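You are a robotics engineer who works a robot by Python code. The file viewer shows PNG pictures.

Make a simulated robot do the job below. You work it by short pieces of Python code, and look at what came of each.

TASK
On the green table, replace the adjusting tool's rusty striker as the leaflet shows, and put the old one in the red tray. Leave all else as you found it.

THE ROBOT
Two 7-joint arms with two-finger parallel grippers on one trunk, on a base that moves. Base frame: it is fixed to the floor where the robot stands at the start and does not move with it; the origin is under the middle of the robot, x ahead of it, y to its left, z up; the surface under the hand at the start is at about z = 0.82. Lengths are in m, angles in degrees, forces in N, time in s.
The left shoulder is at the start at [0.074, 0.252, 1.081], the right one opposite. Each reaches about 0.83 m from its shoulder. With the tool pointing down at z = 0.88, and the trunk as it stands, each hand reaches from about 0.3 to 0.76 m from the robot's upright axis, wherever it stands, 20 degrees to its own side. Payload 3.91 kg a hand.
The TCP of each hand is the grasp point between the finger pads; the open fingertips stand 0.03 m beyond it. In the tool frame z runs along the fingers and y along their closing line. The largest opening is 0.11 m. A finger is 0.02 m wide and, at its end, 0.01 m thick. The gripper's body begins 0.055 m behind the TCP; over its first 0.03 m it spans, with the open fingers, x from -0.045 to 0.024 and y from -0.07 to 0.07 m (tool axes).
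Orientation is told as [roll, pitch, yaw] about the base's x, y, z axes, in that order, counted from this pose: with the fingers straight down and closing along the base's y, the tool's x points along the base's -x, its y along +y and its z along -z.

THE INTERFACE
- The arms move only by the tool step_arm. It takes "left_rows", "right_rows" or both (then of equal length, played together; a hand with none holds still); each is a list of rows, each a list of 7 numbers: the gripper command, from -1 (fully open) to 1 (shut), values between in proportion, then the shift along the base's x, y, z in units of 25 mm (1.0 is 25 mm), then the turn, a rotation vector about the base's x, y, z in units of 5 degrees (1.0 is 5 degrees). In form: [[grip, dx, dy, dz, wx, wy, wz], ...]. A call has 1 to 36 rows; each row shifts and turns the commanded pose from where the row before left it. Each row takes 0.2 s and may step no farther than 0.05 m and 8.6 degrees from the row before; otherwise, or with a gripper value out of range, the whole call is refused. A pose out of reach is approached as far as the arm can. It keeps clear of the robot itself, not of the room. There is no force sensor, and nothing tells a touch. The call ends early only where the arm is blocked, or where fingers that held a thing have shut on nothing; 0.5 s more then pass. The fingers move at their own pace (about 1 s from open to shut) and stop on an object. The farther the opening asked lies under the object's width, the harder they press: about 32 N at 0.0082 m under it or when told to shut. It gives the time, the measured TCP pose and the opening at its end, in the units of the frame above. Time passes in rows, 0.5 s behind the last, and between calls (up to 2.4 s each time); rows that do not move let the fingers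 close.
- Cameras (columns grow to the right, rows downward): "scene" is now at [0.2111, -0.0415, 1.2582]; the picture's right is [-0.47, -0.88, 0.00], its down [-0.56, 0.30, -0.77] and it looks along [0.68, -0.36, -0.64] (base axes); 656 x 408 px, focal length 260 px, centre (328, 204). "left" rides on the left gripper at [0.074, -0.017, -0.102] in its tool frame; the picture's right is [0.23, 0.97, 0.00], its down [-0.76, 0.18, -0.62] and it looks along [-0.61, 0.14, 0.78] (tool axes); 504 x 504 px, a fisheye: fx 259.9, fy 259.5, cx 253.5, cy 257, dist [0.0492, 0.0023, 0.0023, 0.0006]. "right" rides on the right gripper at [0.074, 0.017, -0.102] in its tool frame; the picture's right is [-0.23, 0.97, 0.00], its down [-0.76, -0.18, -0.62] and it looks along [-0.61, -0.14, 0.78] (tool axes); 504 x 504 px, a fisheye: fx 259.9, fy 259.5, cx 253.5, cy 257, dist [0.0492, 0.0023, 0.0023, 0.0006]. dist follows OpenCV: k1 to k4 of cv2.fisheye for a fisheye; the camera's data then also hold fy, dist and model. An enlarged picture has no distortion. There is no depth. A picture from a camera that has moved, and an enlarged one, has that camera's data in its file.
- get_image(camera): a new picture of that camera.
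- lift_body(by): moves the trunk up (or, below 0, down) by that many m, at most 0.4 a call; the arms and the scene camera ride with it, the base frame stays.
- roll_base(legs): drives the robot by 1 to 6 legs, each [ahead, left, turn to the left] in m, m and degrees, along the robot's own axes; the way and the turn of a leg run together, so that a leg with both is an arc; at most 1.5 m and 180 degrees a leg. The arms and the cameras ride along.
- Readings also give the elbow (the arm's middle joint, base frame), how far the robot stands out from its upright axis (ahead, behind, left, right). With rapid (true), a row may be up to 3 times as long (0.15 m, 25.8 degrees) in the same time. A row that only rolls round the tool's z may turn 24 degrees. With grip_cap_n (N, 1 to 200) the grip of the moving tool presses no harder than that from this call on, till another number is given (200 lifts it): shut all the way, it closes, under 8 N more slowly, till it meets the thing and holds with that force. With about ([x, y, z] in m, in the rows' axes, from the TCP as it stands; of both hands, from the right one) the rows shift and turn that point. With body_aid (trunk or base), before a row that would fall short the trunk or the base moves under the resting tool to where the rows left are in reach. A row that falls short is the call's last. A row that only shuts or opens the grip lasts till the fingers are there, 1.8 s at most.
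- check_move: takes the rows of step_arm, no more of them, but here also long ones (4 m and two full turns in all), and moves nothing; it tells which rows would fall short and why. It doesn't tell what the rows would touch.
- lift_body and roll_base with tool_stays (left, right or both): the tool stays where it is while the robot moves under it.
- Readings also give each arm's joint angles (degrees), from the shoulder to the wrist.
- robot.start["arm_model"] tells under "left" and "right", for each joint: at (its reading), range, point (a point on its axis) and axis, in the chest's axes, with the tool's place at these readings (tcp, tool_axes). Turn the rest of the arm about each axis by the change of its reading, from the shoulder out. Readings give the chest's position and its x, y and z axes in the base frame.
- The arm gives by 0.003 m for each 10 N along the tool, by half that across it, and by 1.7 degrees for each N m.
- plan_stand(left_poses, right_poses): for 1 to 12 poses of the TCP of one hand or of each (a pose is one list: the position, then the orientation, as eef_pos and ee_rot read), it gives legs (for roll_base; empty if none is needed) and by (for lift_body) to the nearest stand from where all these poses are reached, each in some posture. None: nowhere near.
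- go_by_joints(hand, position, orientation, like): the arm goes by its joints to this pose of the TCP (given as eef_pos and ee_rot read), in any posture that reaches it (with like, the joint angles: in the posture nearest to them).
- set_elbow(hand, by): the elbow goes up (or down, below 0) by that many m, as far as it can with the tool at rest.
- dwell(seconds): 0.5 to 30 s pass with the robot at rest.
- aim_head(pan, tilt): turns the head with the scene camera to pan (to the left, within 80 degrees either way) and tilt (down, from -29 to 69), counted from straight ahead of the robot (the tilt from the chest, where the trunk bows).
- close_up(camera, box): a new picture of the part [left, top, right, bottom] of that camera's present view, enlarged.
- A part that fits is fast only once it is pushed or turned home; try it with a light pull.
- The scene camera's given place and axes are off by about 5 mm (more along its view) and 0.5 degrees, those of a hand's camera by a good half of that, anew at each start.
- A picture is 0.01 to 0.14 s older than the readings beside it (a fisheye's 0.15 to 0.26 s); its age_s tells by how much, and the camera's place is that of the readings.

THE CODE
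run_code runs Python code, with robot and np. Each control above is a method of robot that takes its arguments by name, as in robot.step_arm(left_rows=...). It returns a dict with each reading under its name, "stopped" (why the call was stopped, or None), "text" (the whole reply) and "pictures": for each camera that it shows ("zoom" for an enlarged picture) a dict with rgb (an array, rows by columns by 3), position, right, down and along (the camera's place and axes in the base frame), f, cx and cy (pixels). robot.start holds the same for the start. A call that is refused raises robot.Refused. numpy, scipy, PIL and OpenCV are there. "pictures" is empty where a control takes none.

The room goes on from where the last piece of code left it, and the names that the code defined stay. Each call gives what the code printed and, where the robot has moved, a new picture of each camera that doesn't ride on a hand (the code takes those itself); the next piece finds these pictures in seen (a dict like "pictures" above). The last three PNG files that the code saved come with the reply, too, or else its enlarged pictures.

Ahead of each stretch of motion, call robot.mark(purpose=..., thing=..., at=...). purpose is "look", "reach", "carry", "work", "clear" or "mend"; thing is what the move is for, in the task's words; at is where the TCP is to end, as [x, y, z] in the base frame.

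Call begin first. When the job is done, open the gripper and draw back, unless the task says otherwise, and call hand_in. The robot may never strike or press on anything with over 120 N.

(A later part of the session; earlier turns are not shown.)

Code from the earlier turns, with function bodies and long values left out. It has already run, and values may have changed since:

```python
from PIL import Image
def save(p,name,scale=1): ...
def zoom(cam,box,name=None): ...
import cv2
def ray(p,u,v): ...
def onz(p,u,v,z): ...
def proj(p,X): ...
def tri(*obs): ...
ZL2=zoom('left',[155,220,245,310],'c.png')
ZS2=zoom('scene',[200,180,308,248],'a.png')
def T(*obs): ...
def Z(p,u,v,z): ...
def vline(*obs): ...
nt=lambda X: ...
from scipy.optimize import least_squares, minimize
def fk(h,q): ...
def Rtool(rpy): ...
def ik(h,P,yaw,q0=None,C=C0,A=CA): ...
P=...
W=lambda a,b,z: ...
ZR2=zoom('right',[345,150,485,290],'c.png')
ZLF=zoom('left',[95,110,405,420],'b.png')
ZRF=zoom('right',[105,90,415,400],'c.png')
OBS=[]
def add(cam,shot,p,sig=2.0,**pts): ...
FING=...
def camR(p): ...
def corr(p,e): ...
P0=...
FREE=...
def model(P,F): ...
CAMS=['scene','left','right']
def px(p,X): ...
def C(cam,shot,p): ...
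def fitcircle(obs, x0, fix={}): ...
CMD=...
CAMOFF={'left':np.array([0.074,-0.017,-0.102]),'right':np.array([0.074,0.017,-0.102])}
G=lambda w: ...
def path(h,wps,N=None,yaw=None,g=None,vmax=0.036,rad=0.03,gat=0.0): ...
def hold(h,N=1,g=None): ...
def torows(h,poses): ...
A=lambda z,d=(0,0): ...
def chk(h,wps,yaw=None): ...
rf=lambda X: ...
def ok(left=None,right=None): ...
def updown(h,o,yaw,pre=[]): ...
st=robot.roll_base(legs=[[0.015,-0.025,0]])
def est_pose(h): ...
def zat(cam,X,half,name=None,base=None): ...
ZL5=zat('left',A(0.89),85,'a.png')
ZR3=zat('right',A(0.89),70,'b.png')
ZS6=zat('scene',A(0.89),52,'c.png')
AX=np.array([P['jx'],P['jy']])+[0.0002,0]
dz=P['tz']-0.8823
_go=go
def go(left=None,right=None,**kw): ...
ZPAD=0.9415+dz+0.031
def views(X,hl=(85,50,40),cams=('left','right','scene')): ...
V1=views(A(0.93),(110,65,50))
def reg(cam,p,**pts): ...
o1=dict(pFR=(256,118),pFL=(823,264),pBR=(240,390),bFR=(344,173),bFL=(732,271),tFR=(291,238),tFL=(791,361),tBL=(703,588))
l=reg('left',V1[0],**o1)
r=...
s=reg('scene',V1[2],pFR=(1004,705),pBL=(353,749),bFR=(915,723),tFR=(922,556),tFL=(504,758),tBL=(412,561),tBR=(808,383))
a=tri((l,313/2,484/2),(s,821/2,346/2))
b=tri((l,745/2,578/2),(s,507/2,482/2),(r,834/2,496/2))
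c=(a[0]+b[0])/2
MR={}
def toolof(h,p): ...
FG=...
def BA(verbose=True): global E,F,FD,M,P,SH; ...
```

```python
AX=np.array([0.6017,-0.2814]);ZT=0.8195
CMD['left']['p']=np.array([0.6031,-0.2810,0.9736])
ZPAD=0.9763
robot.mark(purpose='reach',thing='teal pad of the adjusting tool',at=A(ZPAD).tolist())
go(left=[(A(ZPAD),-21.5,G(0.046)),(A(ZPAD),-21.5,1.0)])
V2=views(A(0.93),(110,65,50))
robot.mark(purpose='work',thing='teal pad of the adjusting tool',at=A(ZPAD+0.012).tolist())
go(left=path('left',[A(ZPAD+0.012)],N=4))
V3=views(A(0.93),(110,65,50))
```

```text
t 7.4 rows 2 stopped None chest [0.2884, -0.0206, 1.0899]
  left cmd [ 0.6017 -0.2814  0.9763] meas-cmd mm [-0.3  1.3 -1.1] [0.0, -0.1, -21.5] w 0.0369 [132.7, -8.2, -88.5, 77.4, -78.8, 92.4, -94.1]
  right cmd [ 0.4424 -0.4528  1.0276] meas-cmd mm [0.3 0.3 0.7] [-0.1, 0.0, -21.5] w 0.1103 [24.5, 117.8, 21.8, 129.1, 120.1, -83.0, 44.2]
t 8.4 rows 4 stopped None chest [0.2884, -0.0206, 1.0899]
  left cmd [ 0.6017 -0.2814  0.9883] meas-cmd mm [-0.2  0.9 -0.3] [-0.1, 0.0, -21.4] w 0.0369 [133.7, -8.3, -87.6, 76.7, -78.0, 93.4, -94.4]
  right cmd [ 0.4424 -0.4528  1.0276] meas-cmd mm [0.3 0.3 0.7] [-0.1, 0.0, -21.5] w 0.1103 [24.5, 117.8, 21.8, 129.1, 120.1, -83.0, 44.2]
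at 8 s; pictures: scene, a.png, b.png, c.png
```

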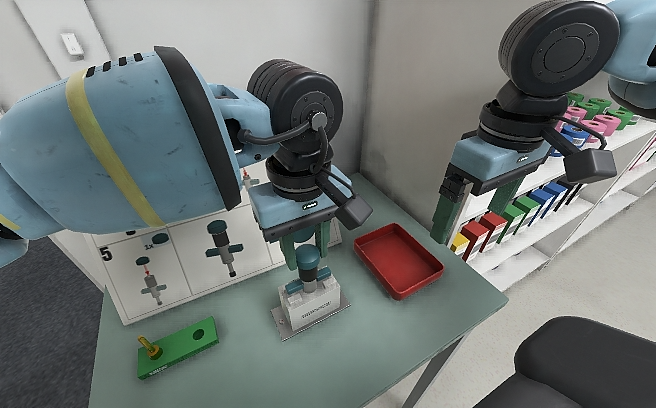

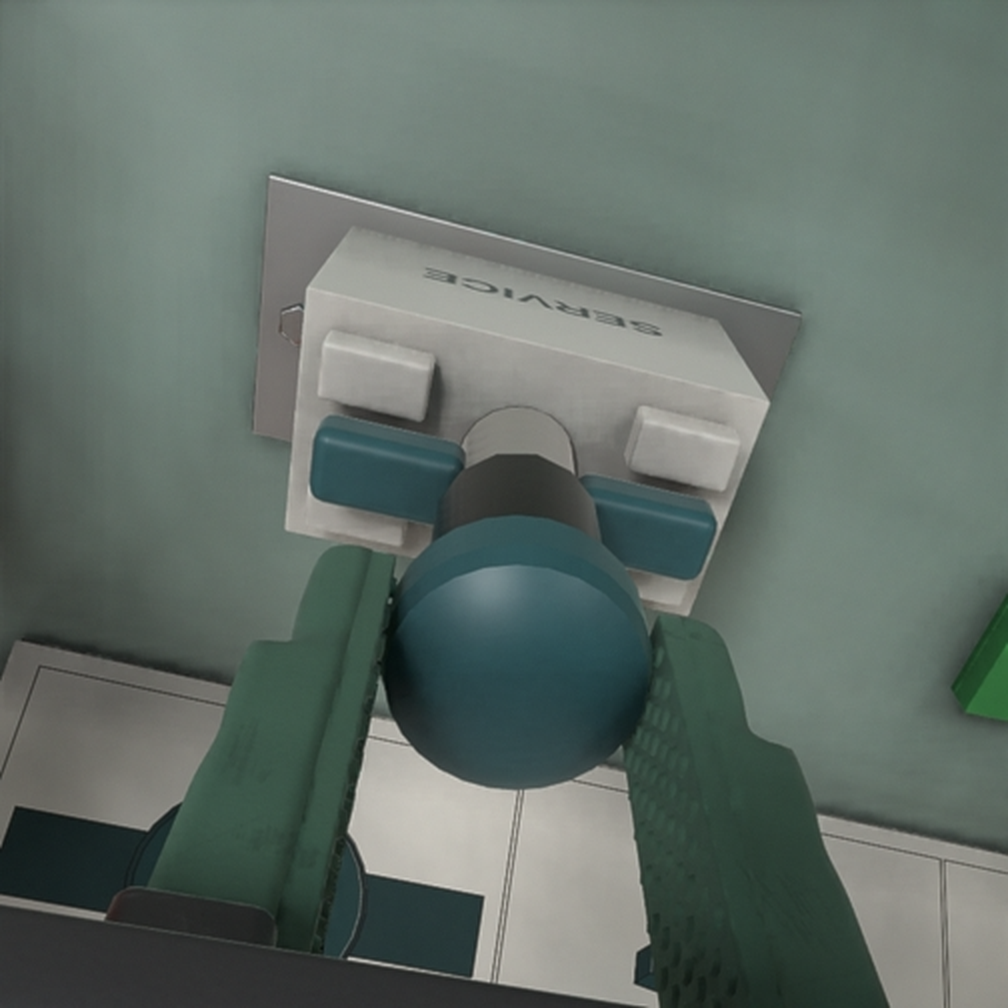

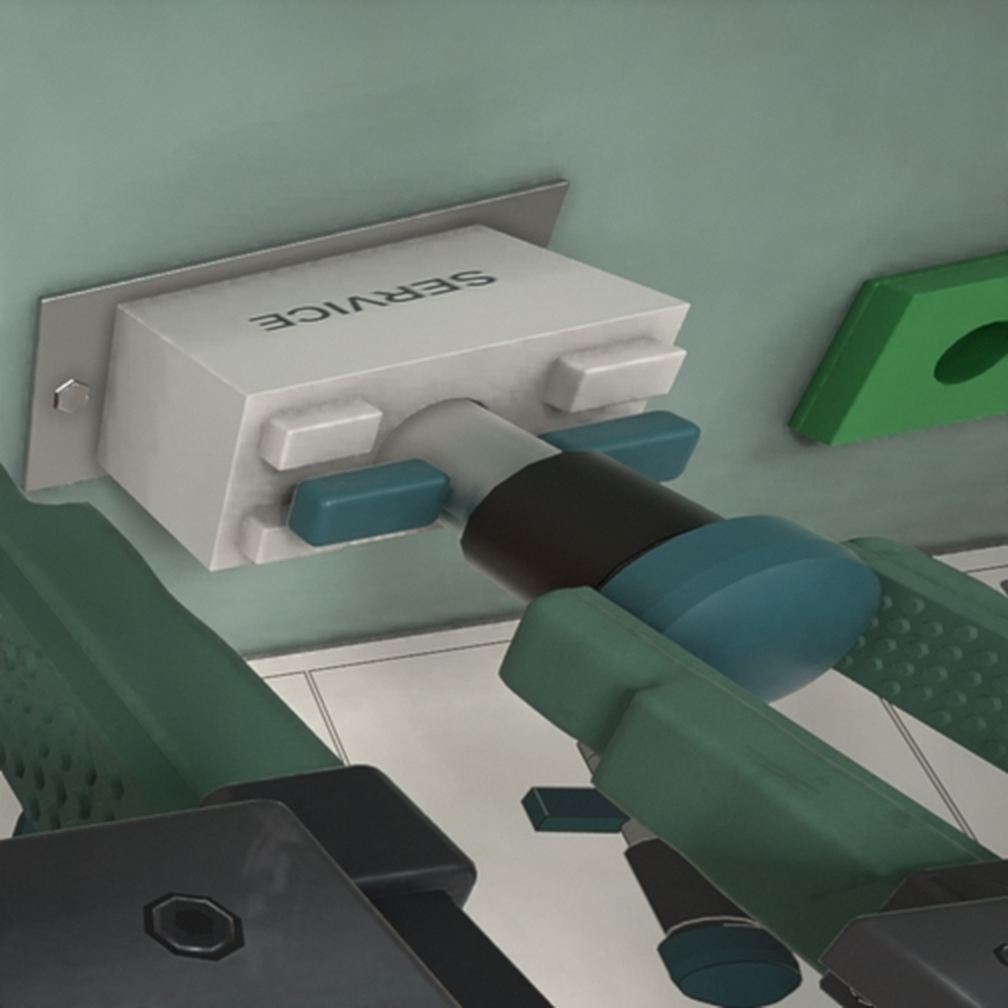

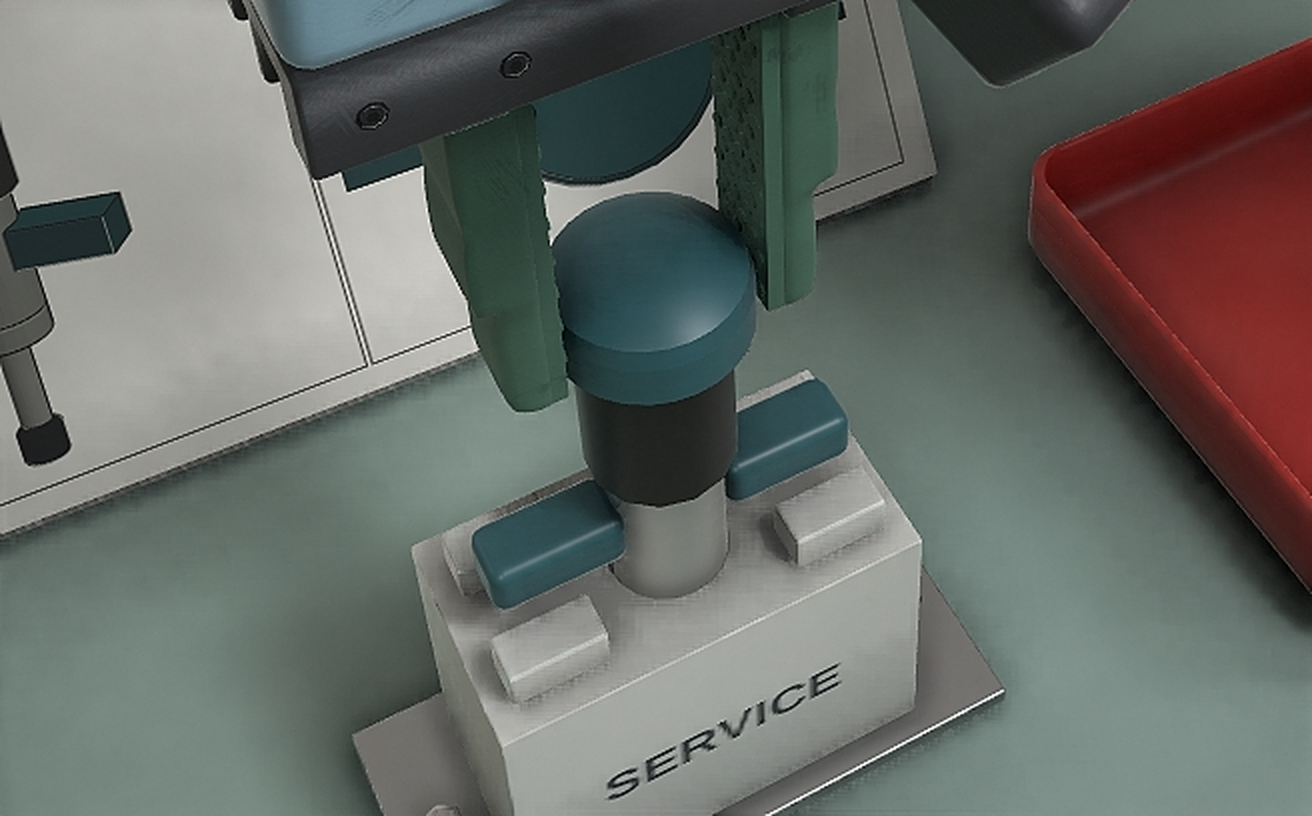

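```python
robot.mark(purpose='work',thing='teal pad of the adjusting tool',at=A(ZPAD+0.0005).tolist())
a=path('left',[A(ZPAD+0.0005)],N=3);a+=hold(a[-1]);a+=path(a[-1],[A(ZPAD+0.0006)],yaw=-21.5+20,N=4)
go(left=a)
V4=views(A(0.93),(110,65,50));print(st['text'])
```

```text
t 10.4 rows 8 stopped None chest [0.2885, -0.0205, 1.0899]
  left cmd [ 0.6017 -0.2814  0.9769] meas-cmd mm [ 0.8  0.1 -0.6] [0.0, -0.3, -1.4] w 0.0369 [133.5, -8.1, -89.1, 77.4, -78.1, 91.8, -74.1]
  right cmd [ 0.4424 -0.4528  1.0276] meas-cmd mm [0.4 0.4 0.7] [-0.1, 0.0, -21.5] w 0.1103 [24.5, 117.8, 21.8, 129.1, 120.1, -83.0, 44.2]
time: 10.4
left_eef_pos: [0.6025, -0.2813, 0.9763]
left_ee_rot: [0.0, -0.3, -1.4]
left_width: 0.0369
left_joint angles: [133.5, -8.1, -89.1, 77.4, -78.1, 91.8, -74.1]
left_elbow: [0.6644, 0.0215, 1.1501]
right_eef_pos: [0.4428, -0.4524, 1.0283]
right_ee_rot: [-0.1, 0.0, -21.5]
right_width: 0.1103
right_joint angles: [24.5, 117.8, 21.8, 129.1, 120.1, -83.0, 44.2]
right_elbow: [0.1483, -0.5448, 1.2404]
left joints allow a turn about the tool's z of: [100.0, -170.0]
trunk travel left (down, up): [-0.344, 0.17]
robot x, y, heading: [0.2361, 0.0012, -21.6]
stands out: [0.492, 0.307, 0.314, 0.622]
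chest position: [0.2885, -0.0205, 1.0899]
chest axes: [[0.7965, -0.3137, -0.5168], [0.3664, 0.9305, -0.0001], [0.4809, -0.1893, 0.8561]]
head pan, tilt: [-28.1, 39.5]
at 10 s; pictures: scene, a.png, b.png, c.png
```

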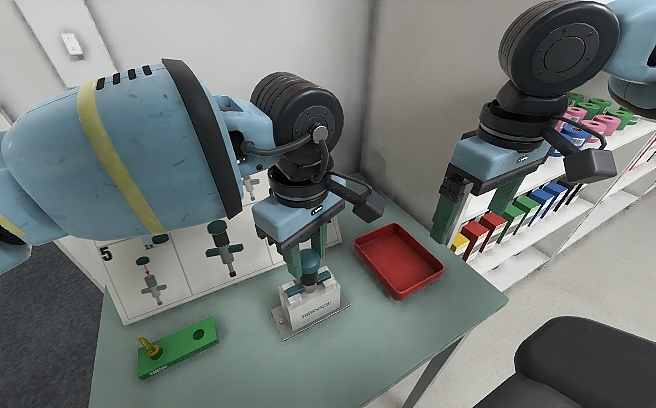

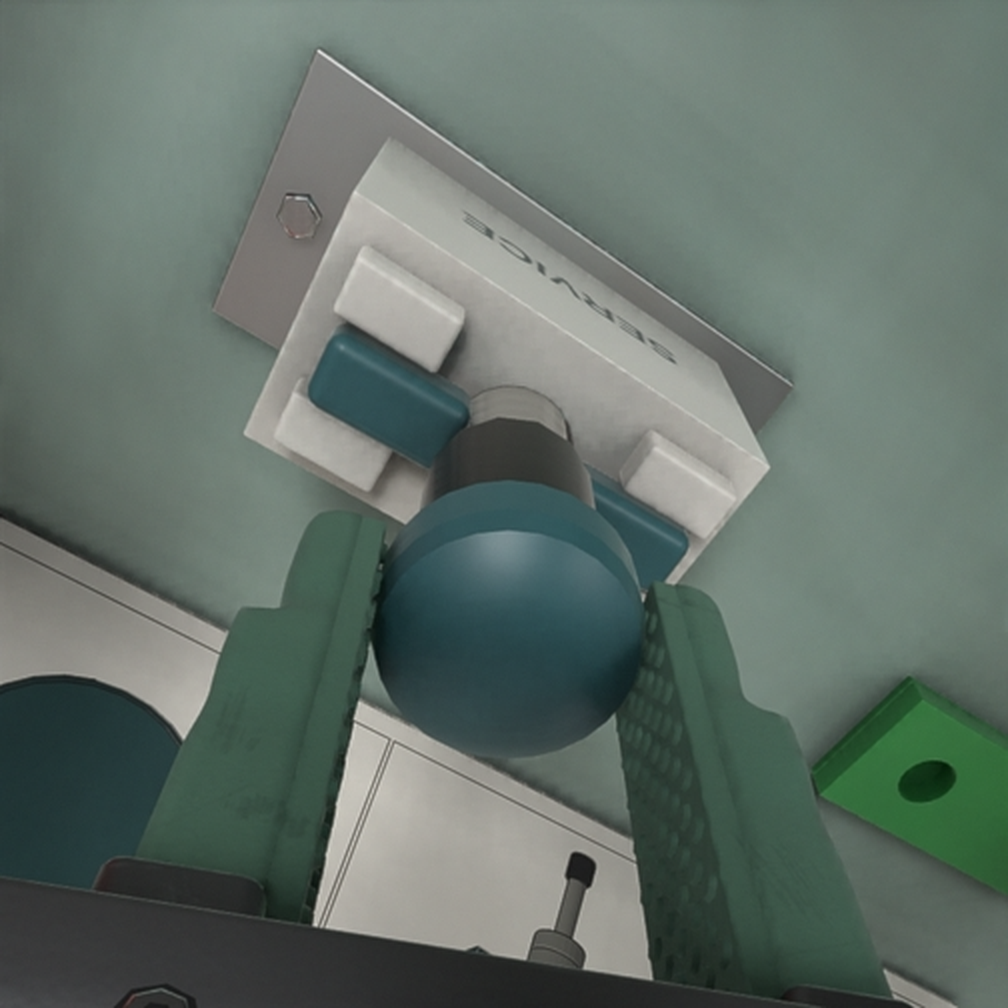

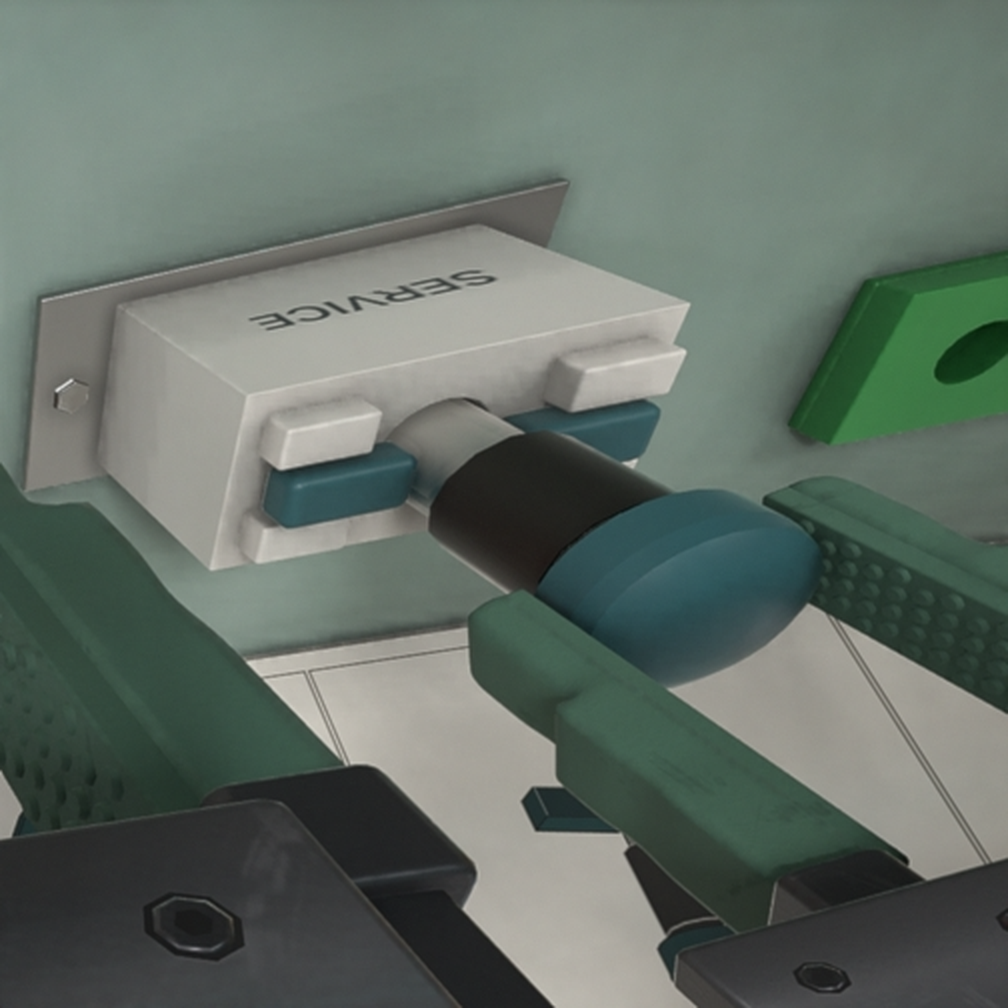

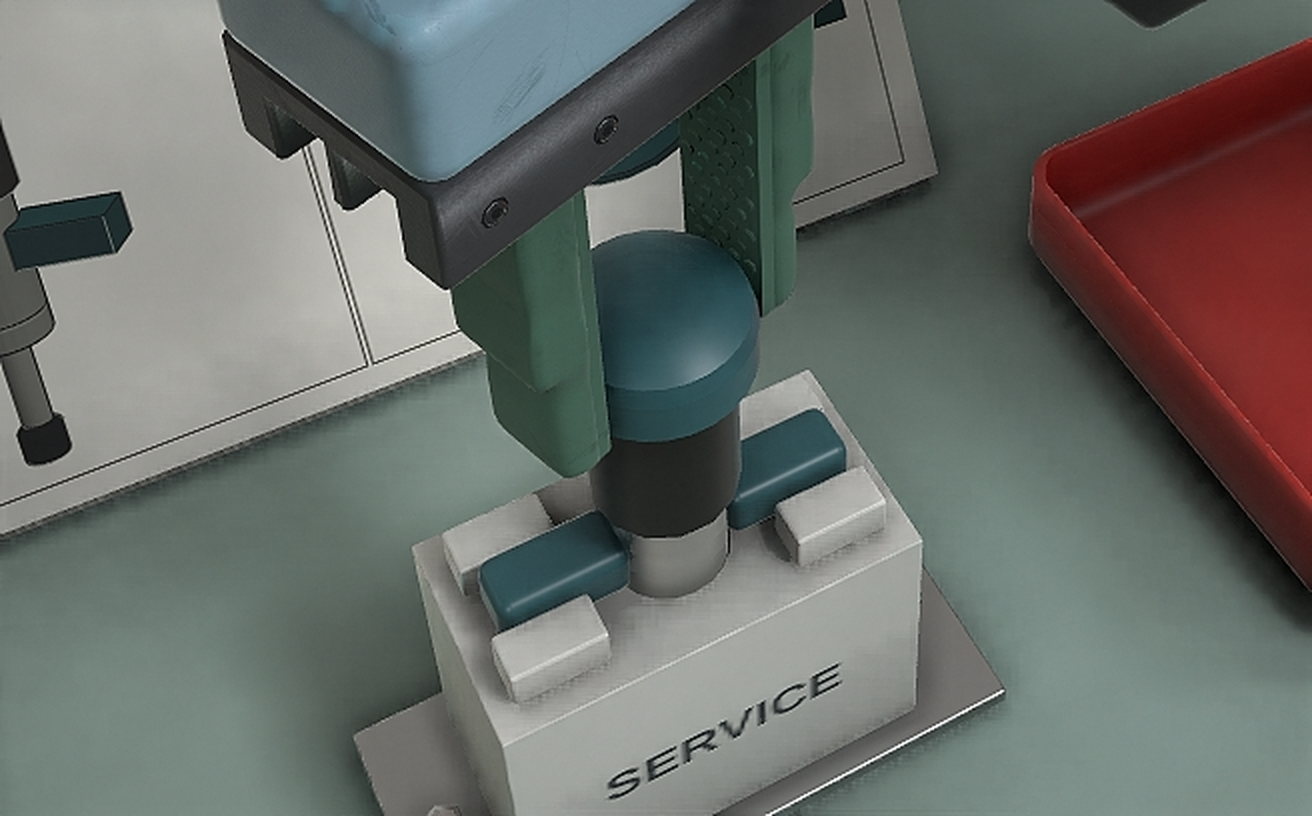

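```python
def warp(p,ref,scale=3,box=None):
    s=ref['f']/p['f'];x0,y0,x1,y1=box
    Mx=np.array([[s*scale,0,scale*(ref['cx']-s*p['cx']-x0)],[0,s*scale,scale*(ref['cy']-s*p['cy']-y0)]])
    return cv2.warpAffine(p['rgb'],Mx,(int((x1-x0)*scale),int((y1-y0)*scale)),flags=cv2.INTER_CUBIC)
gam=lambda im:(255*(im/255.)**0.6).astype(np.uint8)
for i,box,nm in ((1,(190,190,430,360),'a.png'),(0,(170,180,350,390),'b.png'),(2,(250,100,420,310),'c.png')):
    a=warp(V2[i],V4[i],3,box);b=warp(V4[i],V4[i],3,box)
    d=np.clip(128+3*(a.astype(int)-b),0,255).astype(np.uint8)
    Image.fromarray(np.hstack([gam(a),gam(b),d])).save(nm)
```

```text
at 10 s; pictures: b.png, c.png
```

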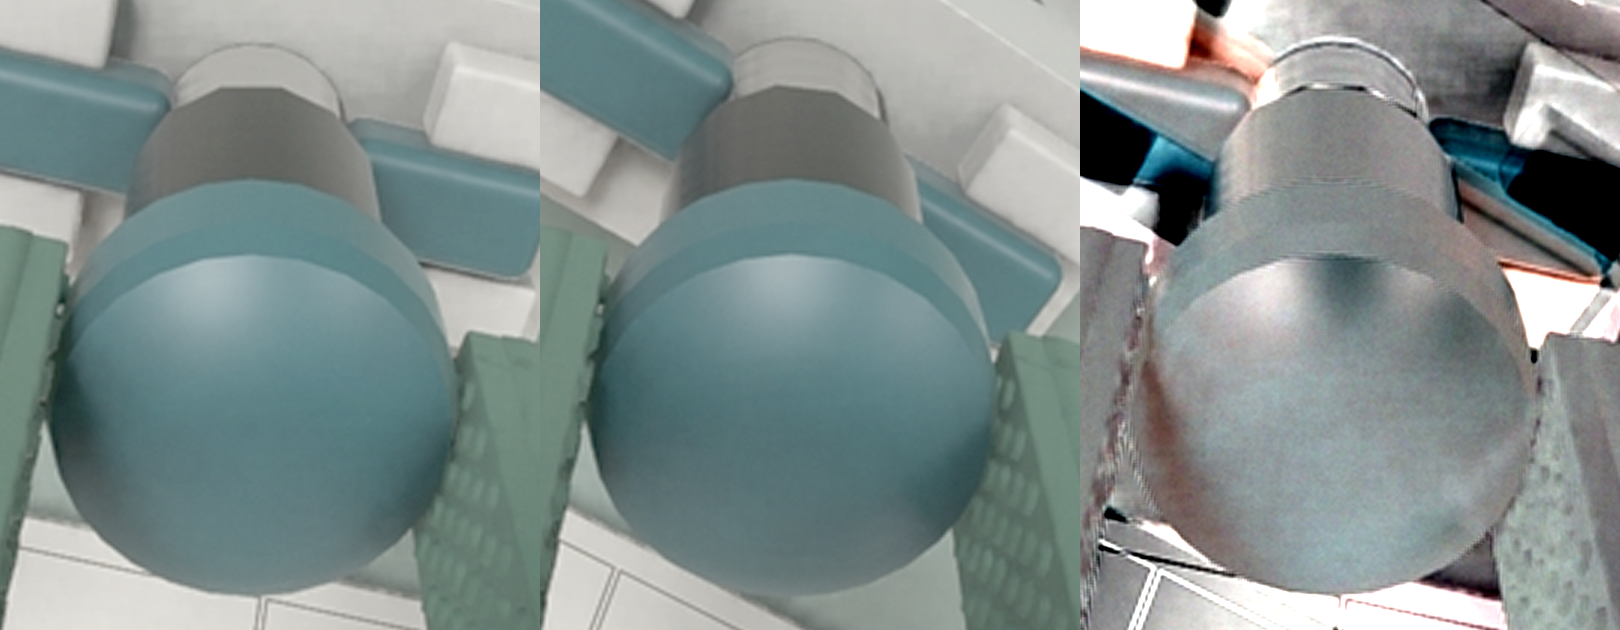

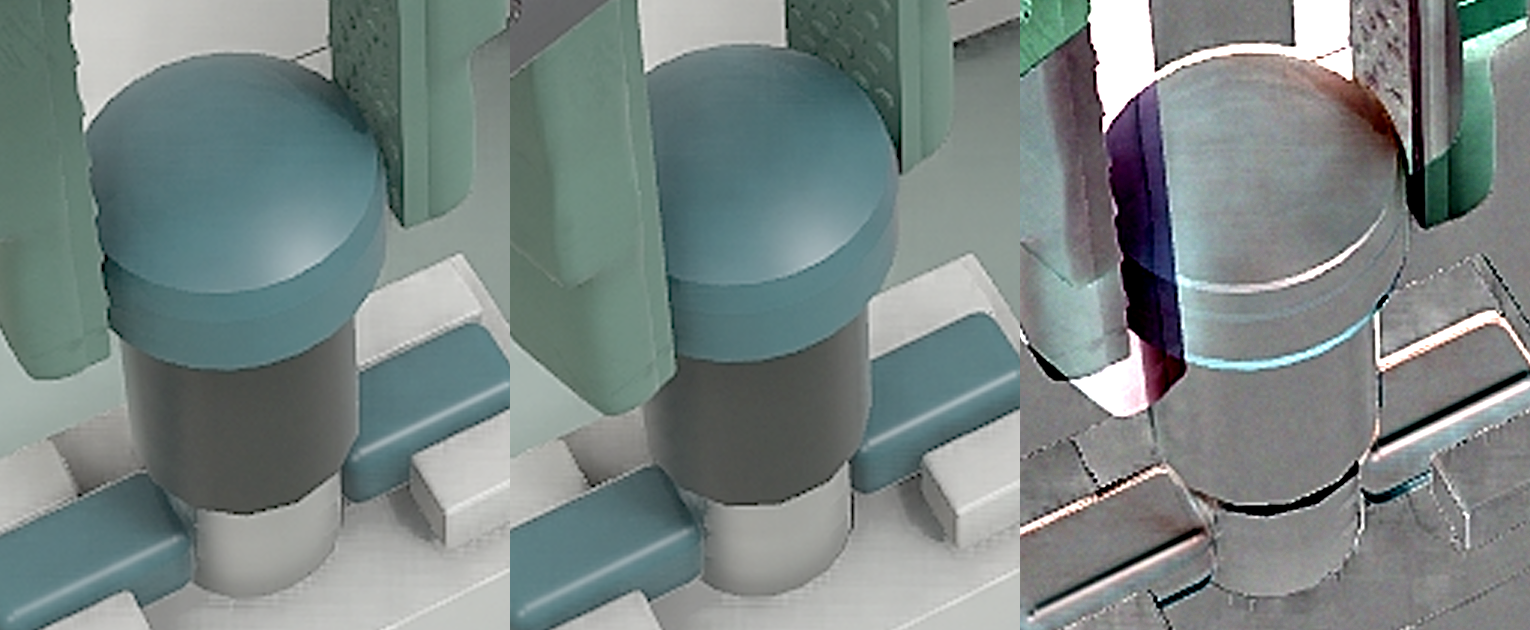

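```python
box=(250,220,370,320)
a=warp(V2[1],V4[1],6,box);b=warp(V4[1],V4[1],6,box)
Image.fromarray(np.hstack([gam(a),gam(b)])).save('a.png')
J0=zat('right',A(0.94),32);Image.fromarray(gam(J0['rgb'])).resize((1008,1008),Image.LANCZOS).save('b.png')
K0=zat('left',A(0.93),50);Image.fromarray(gam(K0['rgb'])).resize((1008,1008),Image.LANCZOS).save('c.png')
def turn(h,d,dz=0,step=20,g=None):
    c=CMD[h] if isinstance(h,str) else dict(p=h[0],yaw=h[1],g=h[2])
    N=int(np.ceil(abs(d)/step))+1;w=np.r_[0.5,np.ones(N-2),0.5];s=np.cumsum(w)/w.sum()
    return [(c['p']+[0,0,dz*k],c['yaw']+d*k,c['g'] if g is None else g) for k in s]
for d in (90,110,130,160,200,240,-60,-90,-120,-170): print(d,ok(left=turn('left',d)))
```

```text
90 (True, 'every row is in reach')
110 (True, 'every row is in reach')
130 (True, 'every row is in reach')
160 (True, 'every row is in reach')
200 (True, 'every row is in reach')
240 (True, 'every row is in reach')
-60 (True, 'every row is in reach')
-90 (True, 'every row is in reach')
-120 (False, 'left hand would fall short: row 6, 7 (row 6: joint 7 at its end (1 is at the shoulder); short by 0.001 m and 11.0 degrees; another posture of the arm reaches the last pose; with body_aid the robot looks for a place from which the rows are in reach)')
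-170 (False, 'left hand would fall short: row 6, 7, 8, 9, 10 (row 6: joint 7 at its end (1 is at the shoulder); short by 0.001 m and 5.0 degrees; another posture of the arm reaches the last pose; with body_aid the robot looks for a place from which the rows are in reach)')
at 10 s; pictures: scene, a.png, b.png, c.png
```

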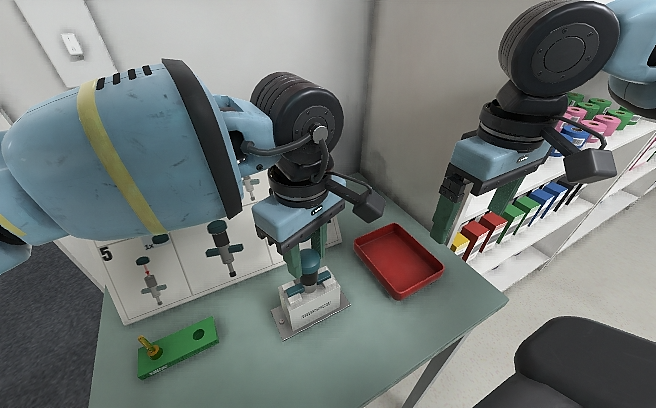

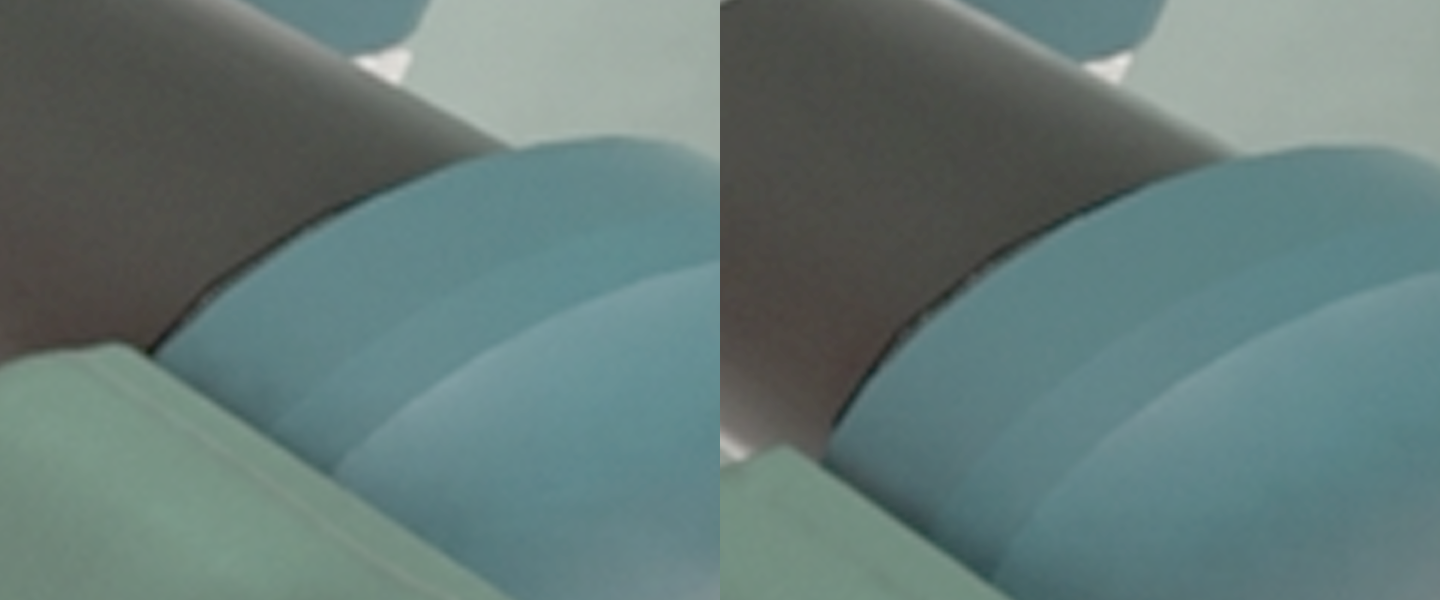

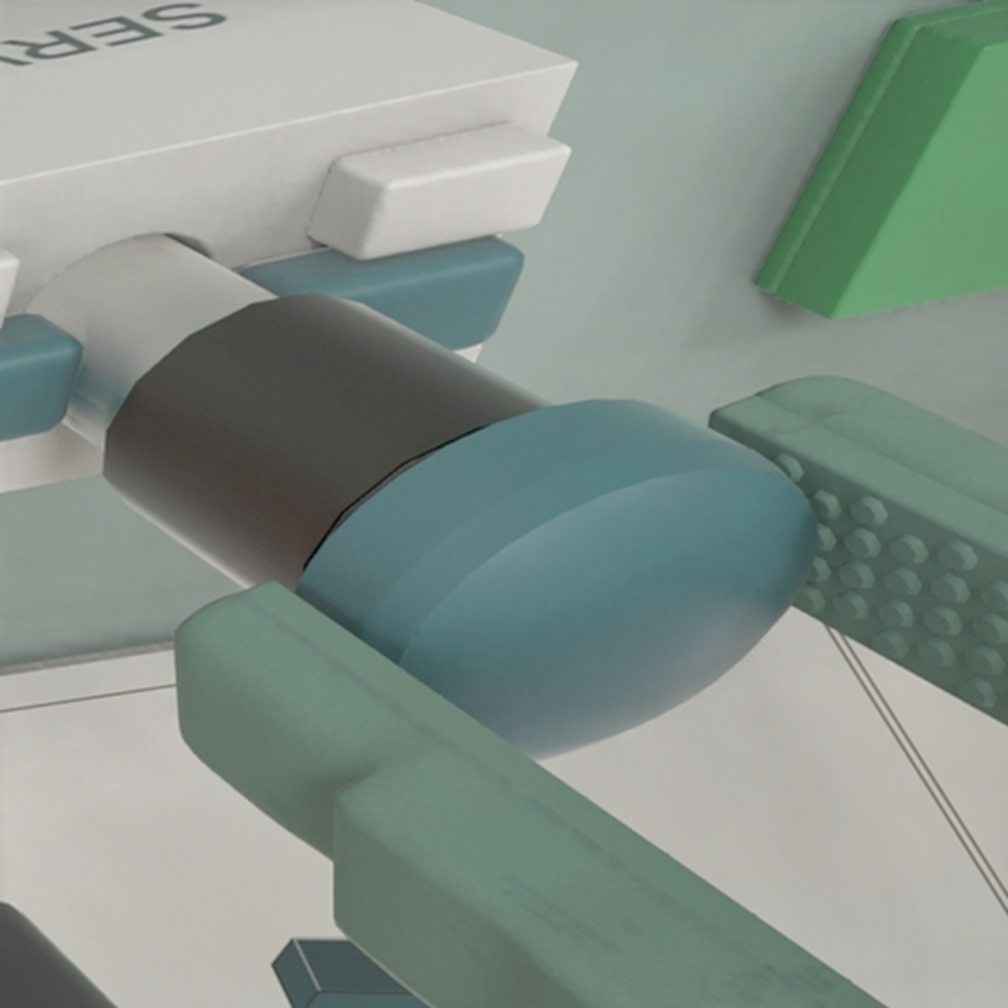

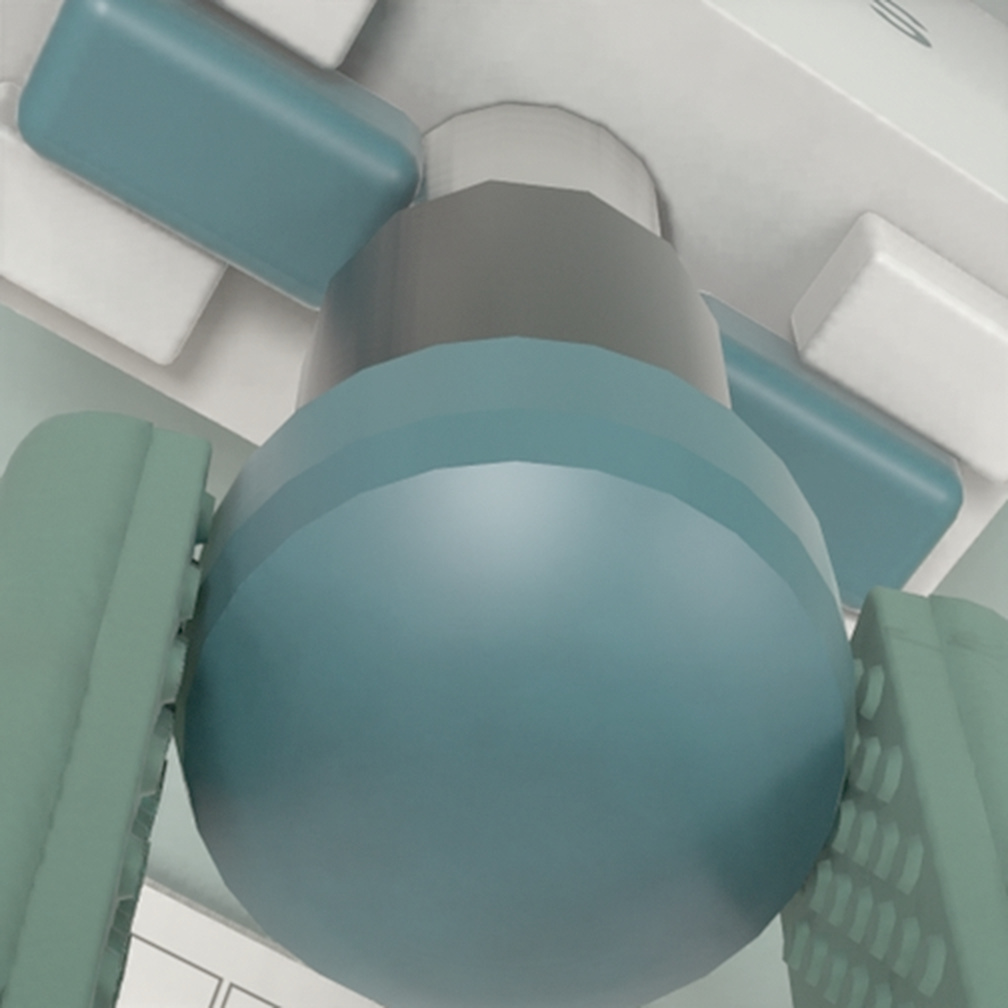

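```python
robot.mark(purpose='work',thing='teal pad of the adjusting tool',at=A(ZPAD+0.001).tolist())
go(left=turn('left',90,0.0005))
def gz(cam,X,half,name):
    z=zat(cam,X,half);im=Image.fromarray(gam(z['rgb']));im.resize((im.width*2,im.height*2),Image.LANCZOS).save(name);return z
J1=gz('right',A(0.94),32,'a.png');K1=gz('left',A(0.93),50,'b.png');S_=gz('scene',A(0.92),35,'c.png')
```

```text
t 12.1 rows 6 stopped None chest [0.2883, -0.0204, 1.0899]
  left cmd [ 0.6017 -0.2814  0.9774] meas-cmd mm [-1.3  0.7  0.8] [-0.2, 0.0, 88.5] w 0.0369 [138.7, -8.2, -95.1, 77.7, -71.5, 86.5, 14.6]
  right cmd [ 0.4424 -0.4528  1.0276] meas-cmd mm [0.2 0.4 0.7] [-0.1, 0.0, -21.5] w 0.1103 [24.5, 117.8, 21.8, 129.1, 120.1, -83.0, 44.2]
at 12 s; pictures: scene, a.png, b.png, c.png
```

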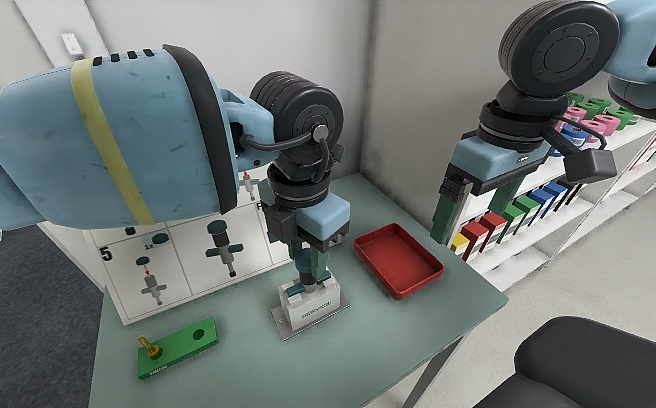

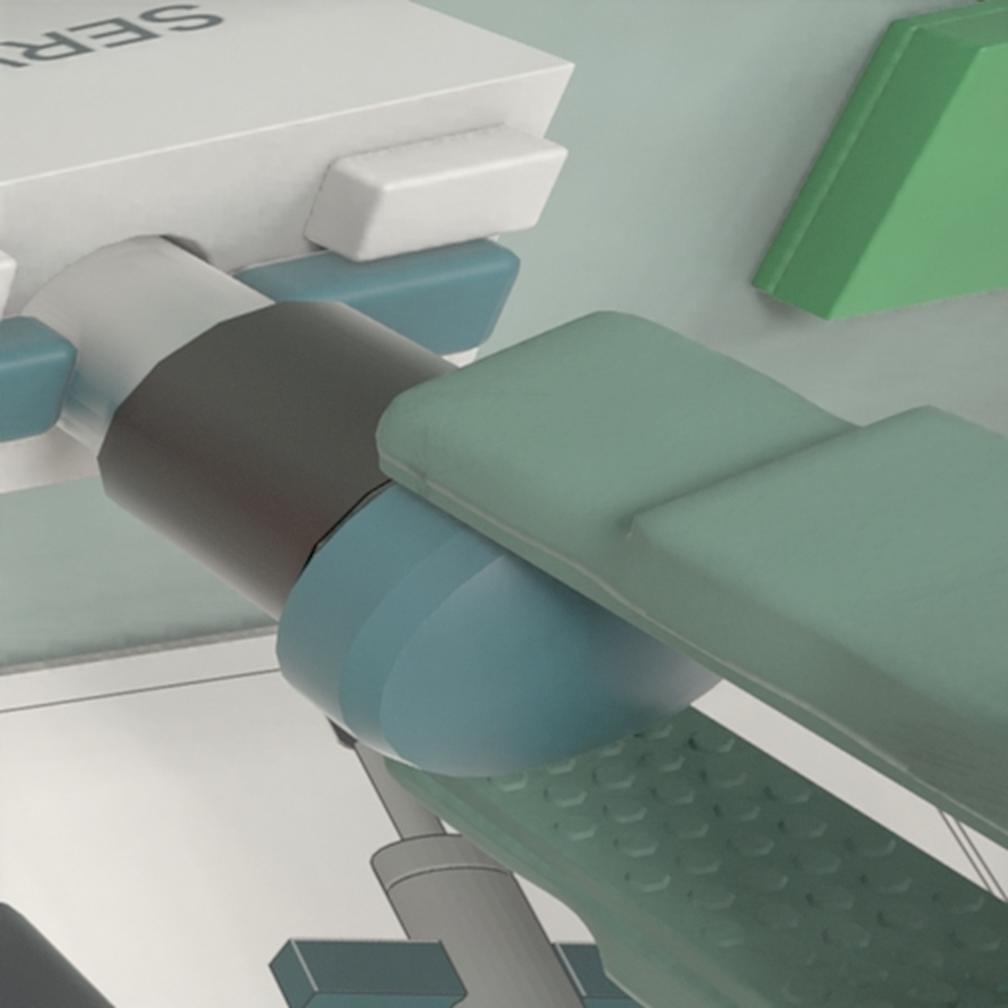

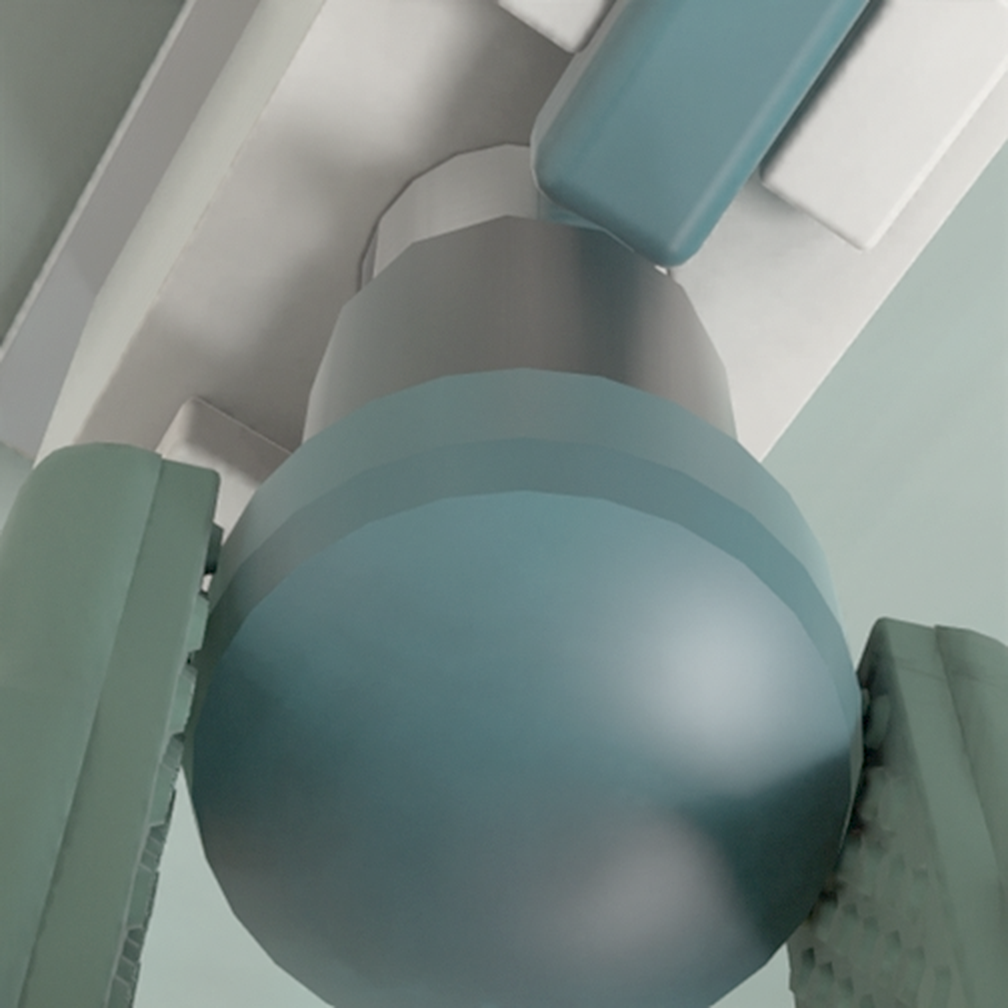

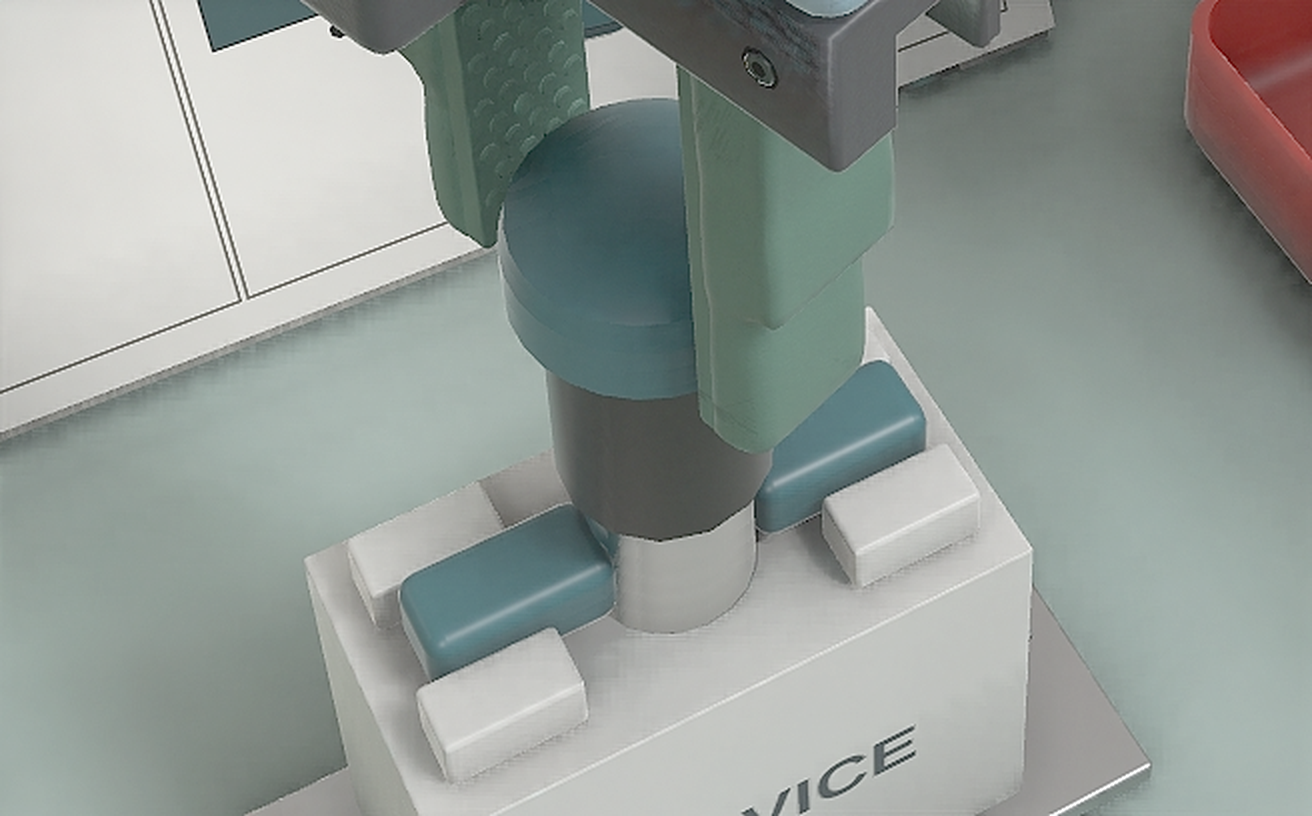

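```python
box=(0,80,300,340)
a=warp(J0,J1,2.5,box);b=warp(J1,J1,2.5,box);d=np.clip(128+3*(a.astype(int)-b),0,255).astype(np.uint8)
Image.fromarray(np.hstack([gam(b),d])).save('a.png')
V5=[zat(c,A(0.93),h) for c,h in zip(('left','right','scene'),(110,65,50))]
box=(230,170,440,330)
a0=warp(V2[2],V5[2],3.5,box);a=warp(V4[2],V5[2],3.5,box);b=warp(V5[2],V5[2],3.5,box);df=lambda a,b:np.clip(128+3*(a.astype(int)-b),0,255).astype(np.uint8)
Image.fromarray(np.vstack([np.hstack([gam(a0),gam(a)]),np.hstack([gam(b),df(a,b)])])).save('b.png')
box=(115,170,345,320)
a0=warp(V2[1],V5[1],3.2,box);a=warp(V4[1],V5[1],3.2,box);b=warp(V5[1],V5[1],3.2,box)
Image.fromarray(np.vstack([np.hstack([gam(a0),gam(a)]),np.hstack([gam(b),df(a0,b)])])).save('c.png')
```

```text
at 12 s; pictures: a.png, b.png, c.png
```

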